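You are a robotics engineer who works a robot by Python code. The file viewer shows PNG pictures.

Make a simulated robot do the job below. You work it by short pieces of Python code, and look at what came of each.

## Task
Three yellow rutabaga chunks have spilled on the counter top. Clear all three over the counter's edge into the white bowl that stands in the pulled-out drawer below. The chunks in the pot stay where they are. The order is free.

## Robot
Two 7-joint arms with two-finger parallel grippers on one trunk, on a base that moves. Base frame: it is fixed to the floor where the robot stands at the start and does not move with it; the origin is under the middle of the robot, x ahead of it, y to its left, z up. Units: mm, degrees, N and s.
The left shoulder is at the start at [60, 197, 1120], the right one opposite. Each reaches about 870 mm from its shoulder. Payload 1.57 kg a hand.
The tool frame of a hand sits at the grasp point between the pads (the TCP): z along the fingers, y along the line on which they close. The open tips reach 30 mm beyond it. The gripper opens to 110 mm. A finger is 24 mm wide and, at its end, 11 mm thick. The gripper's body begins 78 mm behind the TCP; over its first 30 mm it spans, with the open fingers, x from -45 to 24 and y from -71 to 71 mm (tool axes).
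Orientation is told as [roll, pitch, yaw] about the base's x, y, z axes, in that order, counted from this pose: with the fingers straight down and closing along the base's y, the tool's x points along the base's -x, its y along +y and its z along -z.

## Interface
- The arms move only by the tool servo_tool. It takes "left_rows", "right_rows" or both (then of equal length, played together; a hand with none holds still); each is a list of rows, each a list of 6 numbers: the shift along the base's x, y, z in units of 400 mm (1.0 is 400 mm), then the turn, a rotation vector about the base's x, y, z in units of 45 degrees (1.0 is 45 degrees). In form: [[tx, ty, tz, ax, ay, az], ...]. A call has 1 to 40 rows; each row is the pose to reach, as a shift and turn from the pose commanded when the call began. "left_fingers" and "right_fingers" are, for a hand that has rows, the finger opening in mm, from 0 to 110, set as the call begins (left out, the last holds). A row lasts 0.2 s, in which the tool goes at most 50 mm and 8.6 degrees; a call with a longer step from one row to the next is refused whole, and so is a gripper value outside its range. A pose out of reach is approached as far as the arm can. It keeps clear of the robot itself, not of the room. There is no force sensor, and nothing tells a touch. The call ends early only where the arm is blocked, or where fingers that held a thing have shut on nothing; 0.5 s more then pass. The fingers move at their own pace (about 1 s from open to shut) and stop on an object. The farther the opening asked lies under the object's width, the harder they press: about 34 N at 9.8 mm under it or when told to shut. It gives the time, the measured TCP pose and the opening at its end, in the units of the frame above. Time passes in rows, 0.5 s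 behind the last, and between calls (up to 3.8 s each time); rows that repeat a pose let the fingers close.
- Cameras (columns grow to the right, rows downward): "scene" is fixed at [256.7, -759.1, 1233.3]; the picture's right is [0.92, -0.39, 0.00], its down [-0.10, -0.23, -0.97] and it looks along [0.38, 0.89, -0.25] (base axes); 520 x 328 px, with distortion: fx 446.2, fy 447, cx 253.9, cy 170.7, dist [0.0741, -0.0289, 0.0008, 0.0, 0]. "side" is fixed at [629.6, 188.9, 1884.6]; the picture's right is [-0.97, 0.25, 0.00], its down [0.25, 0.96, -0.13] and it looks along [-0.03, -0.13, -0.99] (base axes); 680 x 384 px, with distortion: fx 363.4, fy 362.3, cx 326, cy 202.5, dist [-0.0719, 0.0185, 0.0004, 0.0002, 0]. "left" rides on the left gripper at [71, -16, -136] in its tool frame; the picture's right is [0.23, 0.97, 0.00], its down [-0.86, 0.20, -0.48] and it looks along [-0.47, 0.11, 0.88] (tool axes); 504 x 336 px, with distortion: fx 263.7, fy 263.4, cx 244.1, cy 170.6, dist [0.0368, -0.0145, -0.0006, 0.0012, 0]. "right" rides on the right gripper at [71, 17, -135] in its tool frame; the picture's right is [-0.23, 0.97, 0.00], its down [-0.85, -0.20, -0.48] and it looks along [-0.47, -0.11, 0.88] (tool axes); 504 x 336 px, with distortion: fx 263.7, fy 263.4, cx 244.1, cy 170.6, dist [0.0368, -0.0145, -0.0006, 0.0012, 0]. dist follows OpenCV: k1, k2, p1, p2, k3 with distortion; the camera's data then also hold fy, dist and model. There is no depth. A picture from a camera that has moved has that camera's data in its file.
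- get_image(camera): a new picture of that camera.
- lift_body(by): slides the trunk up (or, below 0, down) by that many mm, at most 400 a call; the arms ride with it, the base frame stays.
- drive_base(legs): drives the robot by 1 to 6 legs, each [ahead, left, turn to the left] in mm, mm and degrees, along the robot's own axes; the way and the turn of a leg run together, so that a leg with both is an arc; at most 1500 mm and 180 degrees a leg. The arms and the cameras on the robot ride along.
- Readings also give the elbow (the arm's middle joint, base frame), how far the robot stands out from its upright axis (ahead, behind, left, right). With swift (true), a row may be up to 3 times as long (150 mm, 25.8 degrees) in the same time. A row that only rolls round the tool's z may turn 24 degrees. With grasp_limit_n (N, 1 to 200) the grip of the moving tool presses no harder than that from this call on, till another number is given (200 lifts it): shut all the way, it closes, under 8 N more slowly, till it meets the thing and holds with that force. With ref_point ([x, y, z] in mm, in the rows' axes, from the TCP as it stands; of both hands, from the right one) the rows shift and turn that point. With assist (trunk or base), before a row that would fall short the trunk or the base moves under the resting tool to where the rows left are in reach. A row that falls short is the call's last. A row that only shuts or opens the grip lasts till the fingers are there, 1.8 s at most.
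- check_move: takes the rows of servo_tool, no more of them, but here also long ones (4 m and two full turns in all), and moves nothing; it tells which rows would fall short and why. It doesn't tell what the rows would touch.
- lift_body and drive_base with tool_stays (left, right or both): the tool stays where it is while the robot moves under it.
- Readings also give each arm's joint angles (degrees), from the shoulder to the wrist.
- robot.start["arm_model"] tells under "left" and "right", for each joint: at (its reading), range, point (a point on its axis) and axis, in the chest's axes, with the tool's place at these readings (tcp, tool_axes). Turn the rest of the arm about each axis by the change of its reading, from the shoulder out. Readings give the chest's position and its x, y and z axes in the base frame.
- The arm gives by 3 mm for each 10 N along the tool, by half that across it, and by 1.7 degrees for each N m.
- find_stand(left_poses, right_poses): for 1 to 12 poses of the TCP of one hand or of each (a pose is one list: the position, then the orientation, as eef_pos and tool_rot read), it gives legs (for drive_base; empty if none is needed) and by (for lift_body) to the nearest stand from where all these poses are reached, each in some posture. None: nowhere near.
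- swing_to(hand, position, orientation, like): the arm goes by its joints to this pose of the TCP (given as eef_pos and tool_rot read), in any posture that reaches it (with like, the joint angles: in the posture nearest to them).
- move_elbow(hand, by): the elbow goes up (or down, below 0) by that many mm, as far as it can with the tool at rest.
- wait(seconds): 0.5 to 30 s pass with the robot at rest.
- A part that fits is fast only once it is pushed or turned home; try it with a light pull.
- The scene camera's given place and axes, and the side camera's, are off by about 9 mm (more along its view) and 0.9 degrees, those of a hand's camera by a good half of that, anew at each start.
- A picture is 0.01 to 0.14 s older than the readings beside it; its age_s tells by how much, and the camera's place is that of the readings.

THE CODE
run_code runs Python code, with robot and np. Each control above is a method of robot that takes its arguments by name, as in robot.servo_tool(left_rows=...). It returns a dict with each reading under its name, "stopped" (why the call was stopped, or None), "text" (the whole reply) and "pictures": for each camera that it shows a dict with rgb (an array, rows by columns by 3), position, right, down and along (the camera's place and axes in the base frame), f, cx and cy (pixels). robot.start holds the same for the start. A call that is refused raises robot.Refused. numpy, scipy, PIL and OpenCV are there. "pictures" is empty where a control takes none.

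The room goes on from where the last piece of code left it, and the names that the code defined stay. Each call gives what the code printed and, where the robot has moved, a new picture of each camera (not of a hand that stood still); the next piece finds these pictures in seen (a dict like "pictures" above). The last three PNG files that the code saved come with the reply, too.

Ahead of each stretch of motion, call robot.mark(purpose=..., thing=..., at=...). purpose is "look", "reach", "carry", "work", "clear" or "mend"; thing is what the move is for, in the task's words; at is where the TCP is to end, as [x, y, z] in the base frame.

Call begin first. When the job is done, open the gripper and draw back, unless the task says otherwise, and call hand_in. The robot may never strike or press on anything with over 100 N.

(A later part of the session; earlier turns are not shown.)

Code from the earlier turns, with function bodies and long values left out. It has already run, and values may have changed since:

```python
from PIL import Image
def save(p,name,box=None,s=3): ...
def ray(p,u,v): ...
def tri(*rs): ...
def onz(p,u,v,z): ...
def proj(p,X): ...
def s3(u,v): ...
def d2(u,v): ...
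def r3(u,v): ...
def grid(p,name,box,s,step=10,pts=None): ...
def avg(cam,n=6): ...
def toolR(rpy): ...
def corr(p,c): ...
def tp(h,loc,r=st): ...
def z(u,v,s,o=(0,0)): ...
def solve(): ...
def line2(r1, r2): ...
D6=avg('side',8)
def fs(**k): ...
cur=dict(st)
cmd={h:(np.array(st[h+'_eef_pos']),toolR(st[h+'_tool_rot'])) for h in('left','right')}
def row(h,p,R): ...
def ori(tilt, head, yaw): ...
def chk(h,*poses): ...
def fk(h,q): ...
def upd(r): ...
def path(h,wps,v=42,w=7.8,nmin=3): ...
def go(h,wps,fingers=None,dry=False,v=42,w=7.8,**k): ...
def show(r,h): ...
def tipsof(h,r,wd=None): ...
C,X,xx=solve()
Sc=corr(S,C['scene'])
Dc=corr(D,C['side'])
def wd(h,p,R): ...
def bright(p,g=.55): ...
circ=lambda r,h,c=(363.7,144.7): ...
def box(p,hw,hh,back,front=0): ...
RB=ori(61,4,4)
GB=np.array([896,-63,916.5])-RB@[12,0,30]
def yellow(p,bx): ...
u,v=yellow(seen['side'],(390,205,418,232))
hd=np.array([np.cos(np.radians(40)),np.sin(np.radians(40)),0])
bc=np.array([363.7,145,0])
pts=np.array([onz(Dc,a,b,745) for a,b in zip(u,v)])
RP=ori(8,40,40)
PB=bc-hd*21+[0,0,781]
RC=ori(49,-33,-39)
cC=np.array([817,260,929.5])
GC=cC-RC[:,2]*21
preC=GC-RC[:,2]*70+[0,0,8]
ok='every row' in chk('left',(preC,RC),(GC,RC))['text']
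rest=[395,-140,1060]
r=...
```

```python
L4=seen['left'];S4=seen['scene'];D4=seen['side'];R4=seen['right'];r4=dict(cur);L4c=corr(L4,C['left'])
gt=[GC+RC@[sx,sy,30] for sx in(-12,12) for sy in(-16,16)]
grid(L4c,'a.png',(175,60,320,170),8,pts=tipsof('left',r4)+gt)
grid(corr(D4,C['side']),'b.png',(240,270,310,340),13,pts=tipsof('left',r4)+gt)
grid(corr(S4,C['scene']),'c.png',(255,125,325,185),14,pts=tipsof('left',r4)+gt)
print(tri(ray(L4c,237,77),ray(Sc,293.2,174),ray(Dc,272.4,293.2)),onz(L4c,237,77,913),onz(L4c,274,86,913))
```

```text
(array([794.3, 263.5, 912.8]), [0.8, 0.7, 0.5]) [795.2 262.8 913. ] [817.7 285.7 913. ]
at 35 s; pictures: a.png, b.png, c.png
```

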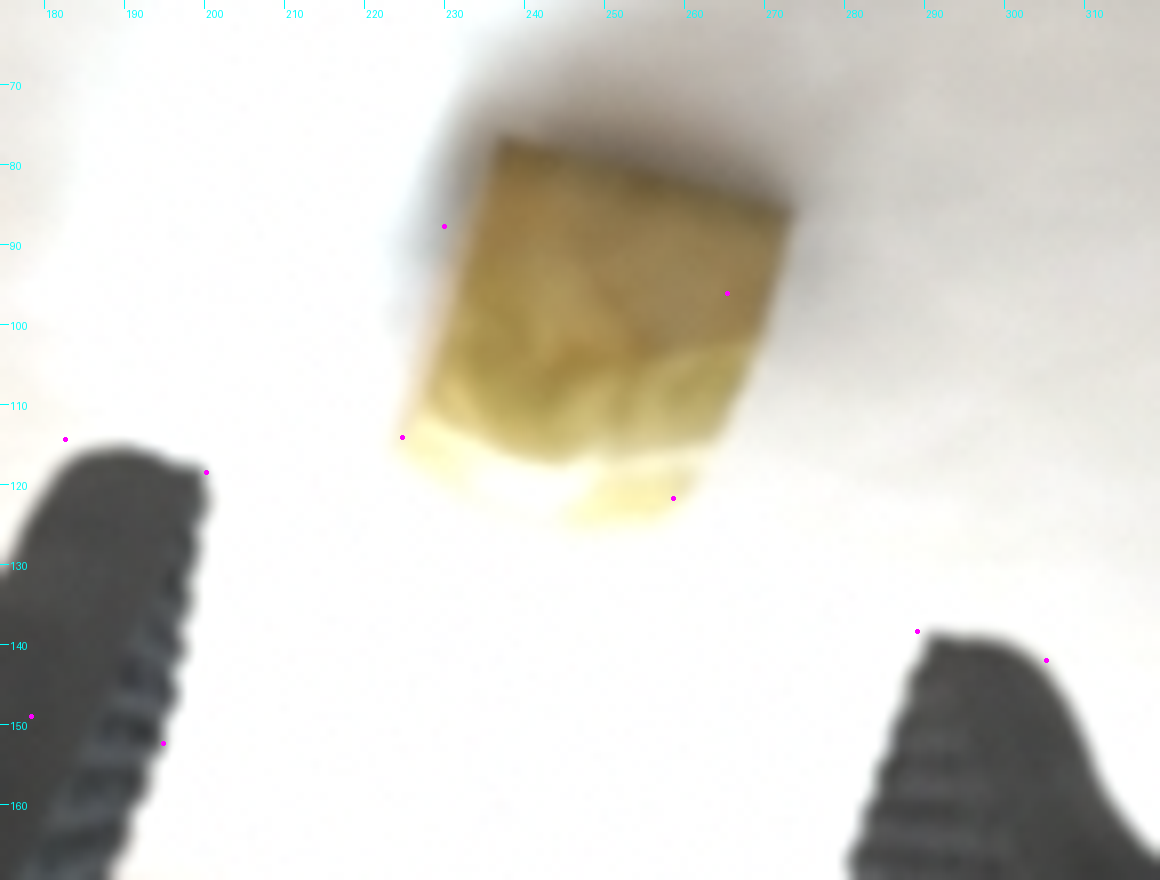

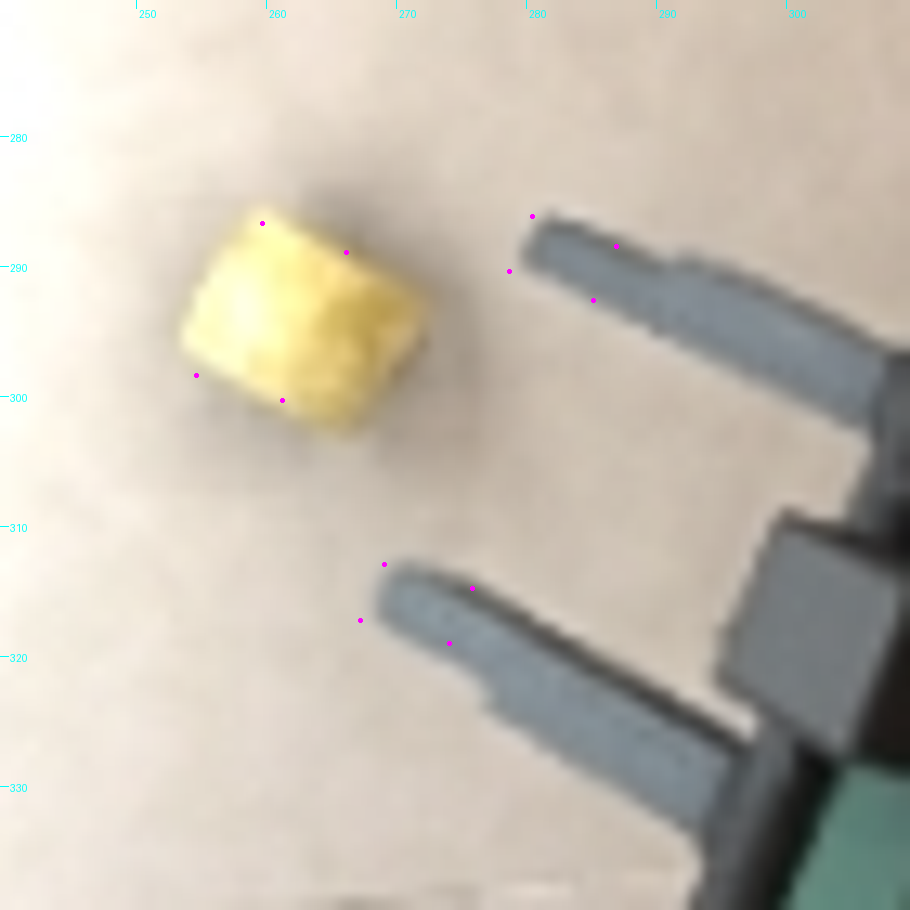

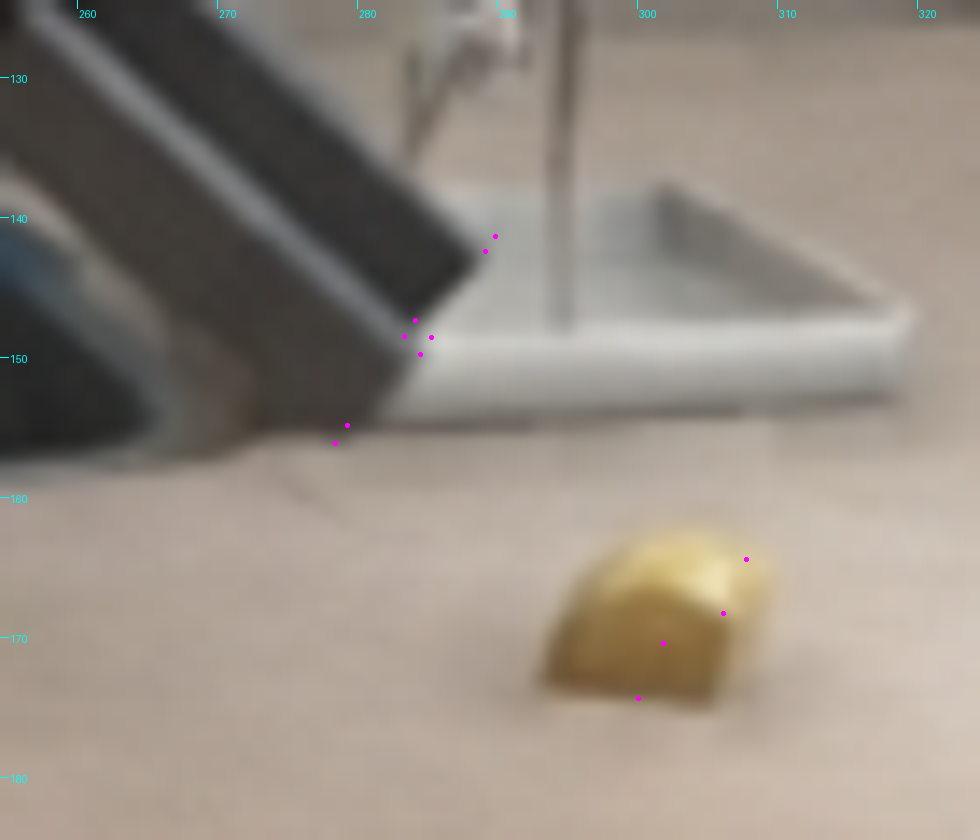

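```python
RC=ori(51,-34,-38);cC=np.array([818,262,932.8]);GC=cC-RC[:,2]*21
print(GC,wd('left',GC,RC),np.round([(GC+RC@[12,sy,30])[2] for sy in(-38,38)],1))
robot.mark(purpose='reach',thing='last rutabaga chunk, near the sink',at=GC.round().tolist())
r=go('left',[(GC,RC)],v=22)
if r and not r['stopped'] and np.linalg.norm(cmd['left'][0]-GC)<4.5:
    r=upd(robot.servo_tool(left_rows=[[0]*6],left_fingers=0,grasp_limit_n=15));show(r,'left')
    grid(robot.get_image(camera='left')['pictures']['left'],'b.png',(160,80,330,220),6)
grid(corr(D4,C['side']),'a.png',(375,183,440,247),14,pts=circ(75,790)+circ(31,730))
grid(corr(R4,C['right']),'c.png',(380,0,504,110),8,pts=circ(75,790)+circ(31,730))
```

```text
[804.47005277 271.12606464 946.01572821] 614.6 [915.8 919.9]
6 rows: every row is in reach
{'stopped': None, 't': 37.2, 'left_eef_pos': [802.8, 270.8, 945.9], 'left_tool_rot': [4.7, -51.0, -40.3], 'left_gripper_width': 58.0, 'left_joint angles': [26.0, 76.2, 30.3, 35.9, 19.9, 42.4, -75.6], 'left_elbow': [346.5, 318.1, 1163.4], 'chest position': [2.9, 1.2, 1119.6]}
{'stopped': None, 't': 39.4, 'left_eef_pos': [804.0, 270.7, 947.0], 'left_tool_rot': [4.7, -50.7, -40.2], 'left_gripper_width': 31.2, 'left_joint angles': [25.5, 76.5, 29.9, 34.7, 19.6, 43.0, -75.0], 'left_elbow': [347.9, 311.9, 1162.5], 'chest position': [2.8, 1.1, 1119.5]}
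at 39 s; pictures: scene, left, side, b.png, a.png, c.png
```

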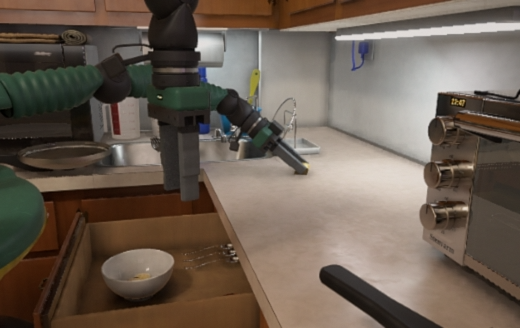

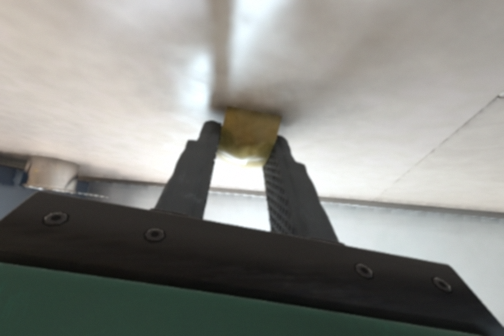

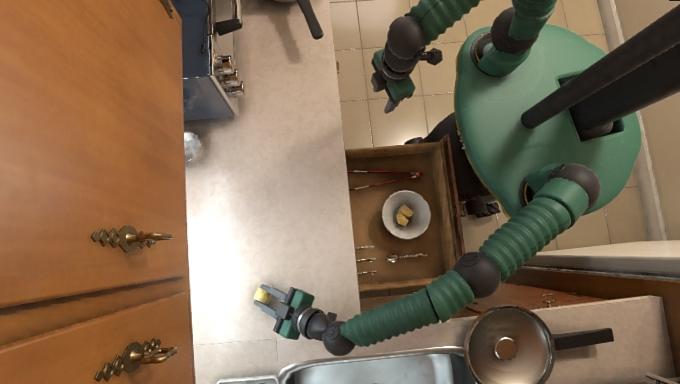

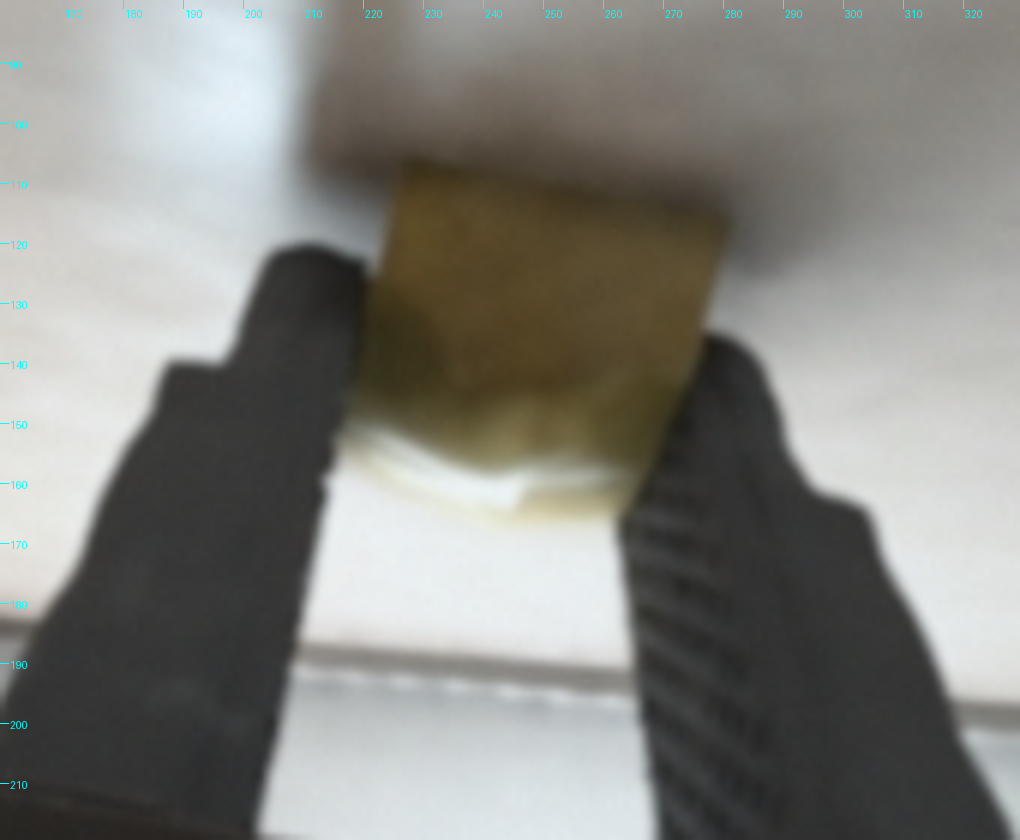

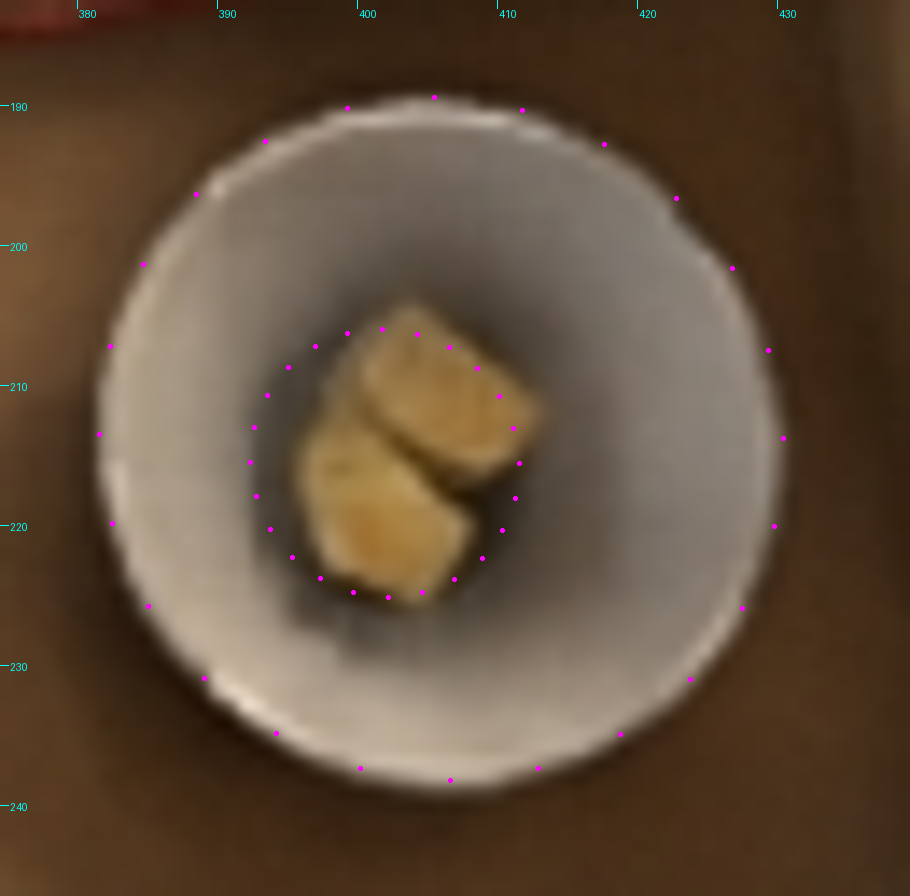

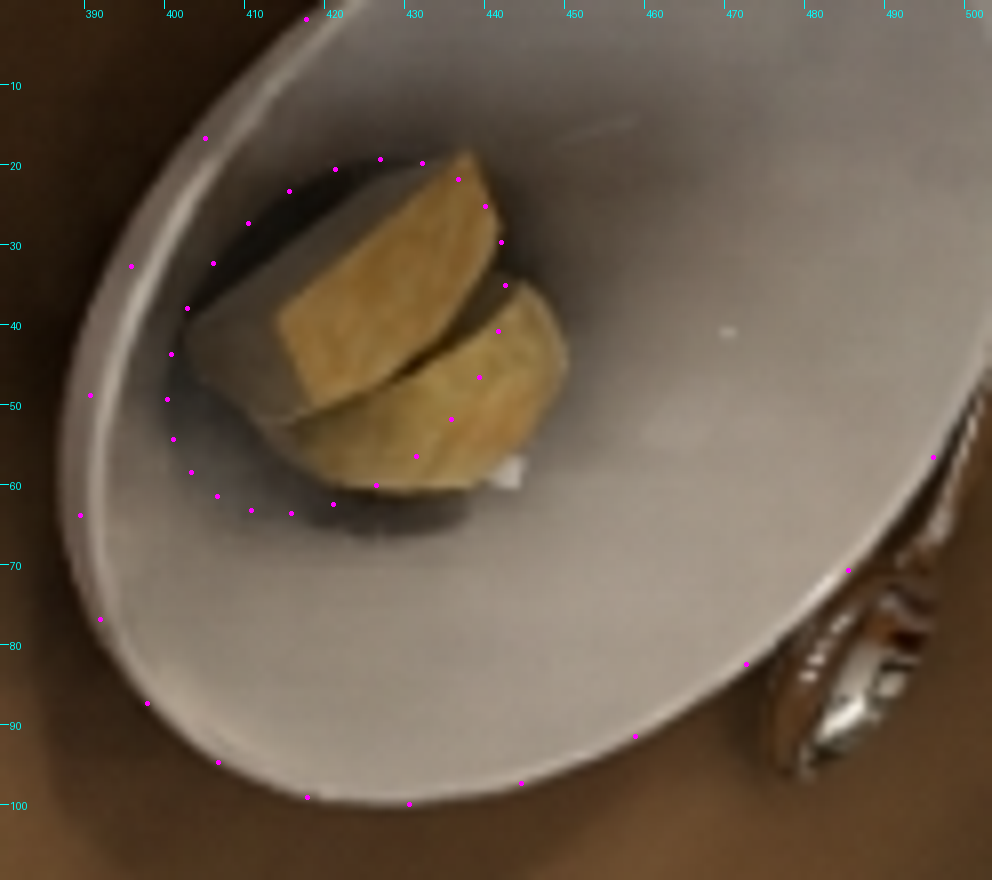

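```python
RQ=ori(0,0,-48);PC=np.array([344,168,798.])
robot.mark(purpose='carry',thing='rutabaga chunk to the white bowl',at=PC.tolist())
r=go('left',[([770,285,995],ori(50,-34,-38)),([600,255,1020],ori(29,-36,-42)),([420,192,1000],ori(6,-40,-46)),(PC+[4,1,105],RQ),(PC,RQ)],v=40)
if r and not r['stopped'] and np.linalg.norm(cmd['left'][0]-PC)<6:
    robot.mark(purpose='clear',thing='rutabaga chunk in the white bowl',at=PC.tolist())
    r=upd(robot.servo_tool(left_rows=[[0]*6],left_fingers=45));show(r,'left')
```

```text
19 rows: every row is in reach
{'stopped': None, 't': 44.2, 'left_eef_pos': [344.8, 169.3, 797.4], 'left_tool_rot': [0.1, -0.5, -47.8], 'left_gripper_width': 31.1, 'left_joint angles': [-1.5, 37.5, 4.1, 137.0, -24.0, 5.6, -19.1], 'left_elbow': [276.4, 188.4, 1345.6], 'chest position': [2.3, 0.3, 1119.0]}
{'stopped': None, 't': 44.9, 'left_eef_pos': [345.0, 168.9, 797.8], 'left_tool_rot': [0.0, -0.3, -47.7], 'left_gripper_width': 45.1, 'left_joint angles': [-1.5, 37.5, 4.2, 136.9, -24.0, 5.8, -19.1], 'left_elbow': [279.3, 188.0, 1347.0], 'chest position': [2.3, 0.4, 1119.1]}
at 45 s; pictures: scene, left, side
```

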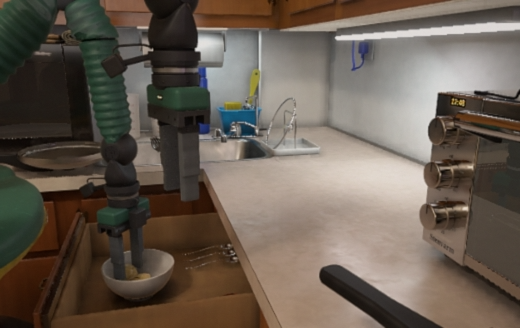

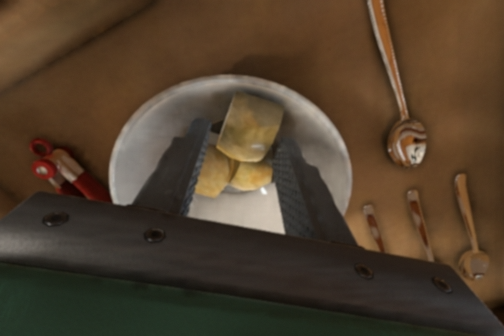

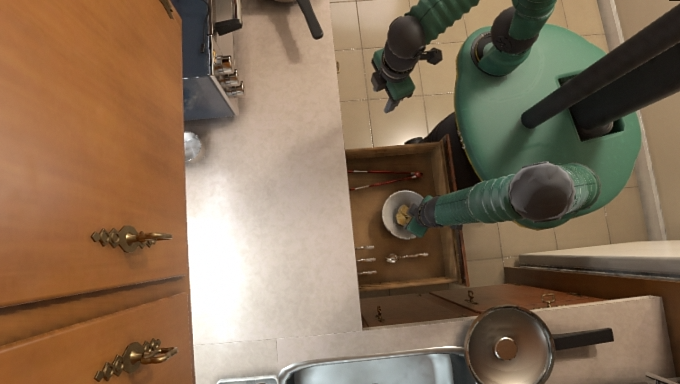

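```python
restL=[430,300,1060]
robot.mark(purpose='clear',thing='white bowl',at=restL)
r=go('left',[(PC+[2,2,110],RQ),(restL,ori(0,0,-25))])
Df=avg('side',4);Sf=avg('scene',4)
grid(corr(Df,C['side']),'a.png',(375,183,440,247),12,pts=circ(75,790))
grid(corr(Sf,C['scene']),'b.png',(90,235,190,315),8,pts=circ(75,790))
Image.fromarray(np.vstack([D6['rgb'],Df['rgb']])).resize((1020,1152),Image.BICUBIC).save('c.png')
```

```text
10 rows: every row is in reach
{'stopped': None, 't': 47.9, 'left_eef_pos': [428.1, 298.1, 1058.1], 'left_tool_rot': [-0.1, -0.2, -25.2], 'left_gripper_width': 45.1, 'left_joint angles': [29.4, 10.6, 15.4, 108.2, -3.1, 61.5, -37.9], 'left_elbow': [144.8, 233.7, 1418.6], 'chest position': [1.1, 0.0, 1118.3]}
at 48 s; pictures: scene, left, side, a.png, b.png, c.png
```

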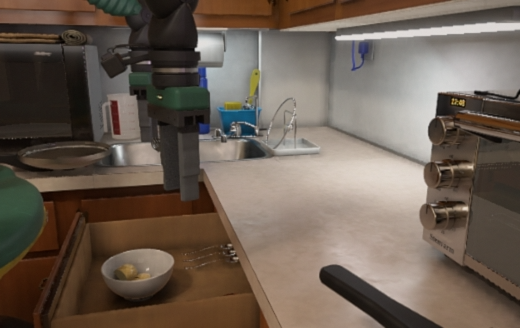

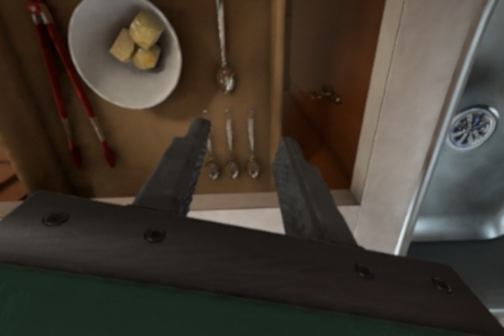

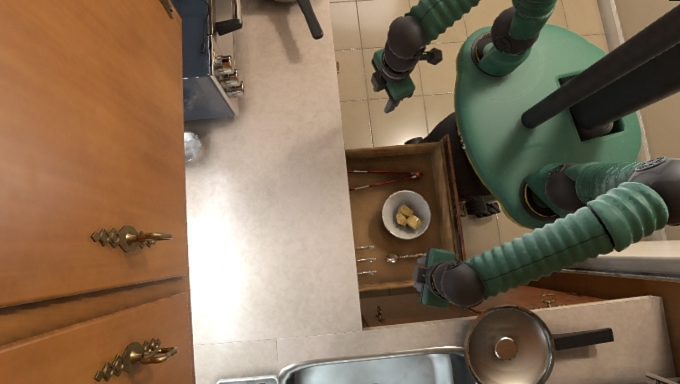

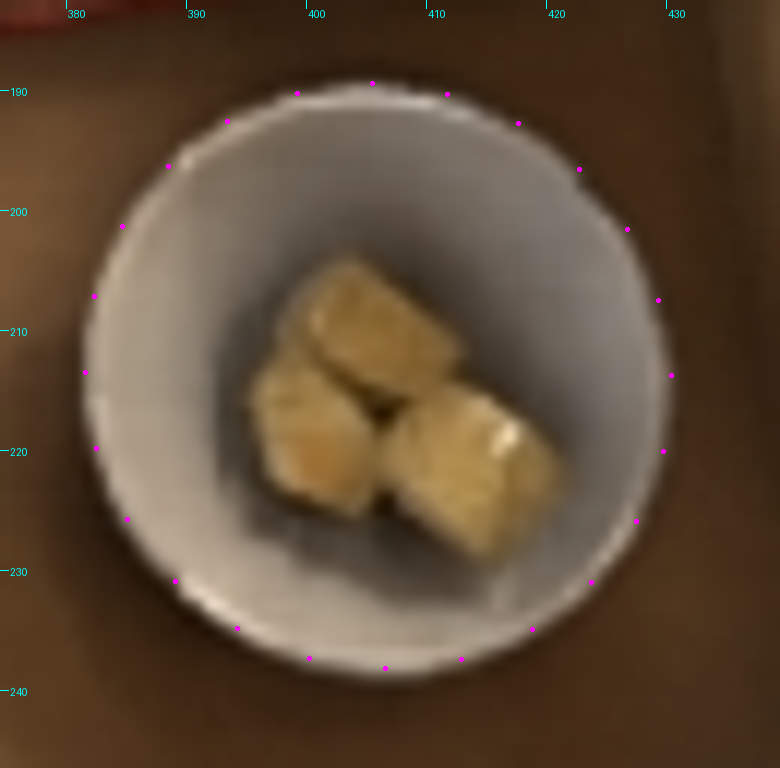

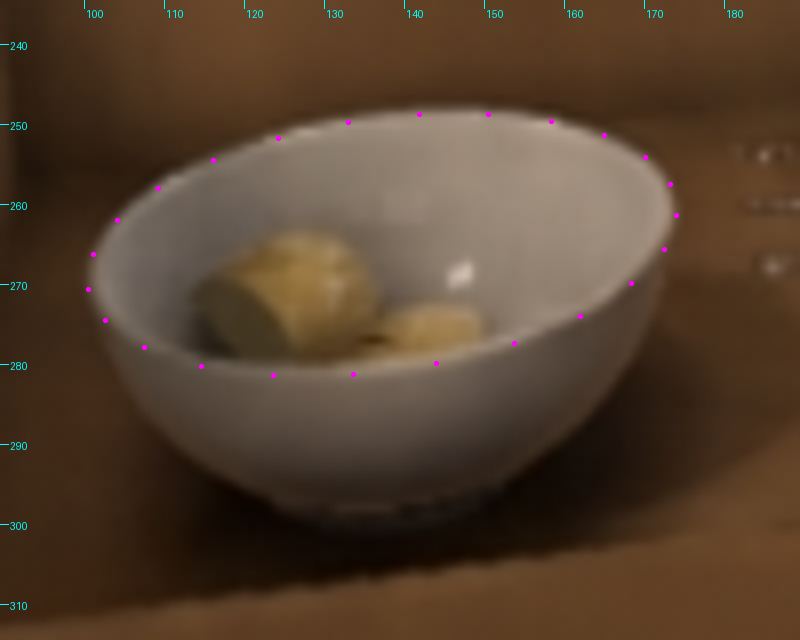

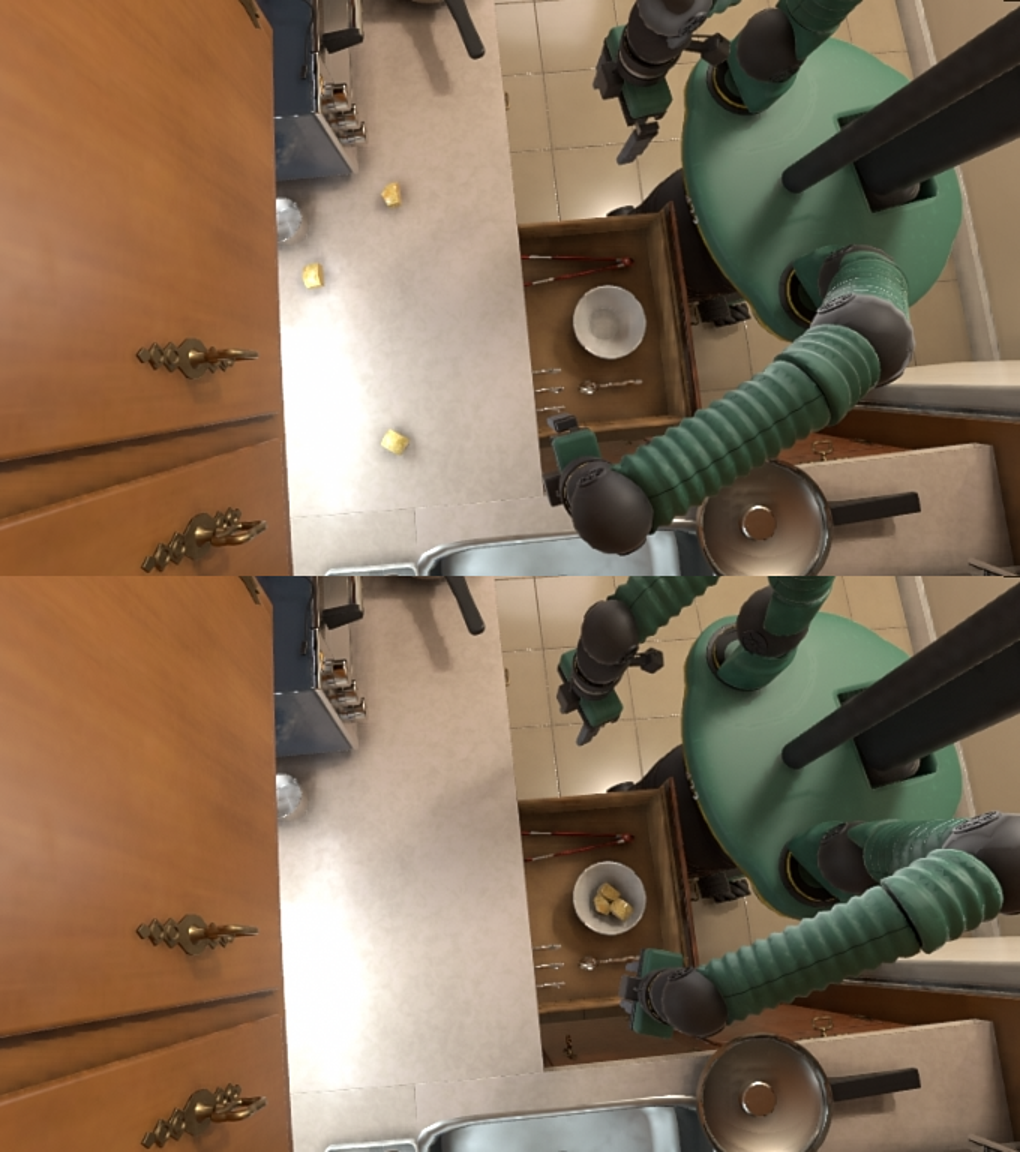

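Request:
hand_in()

```text
Handed in.
```

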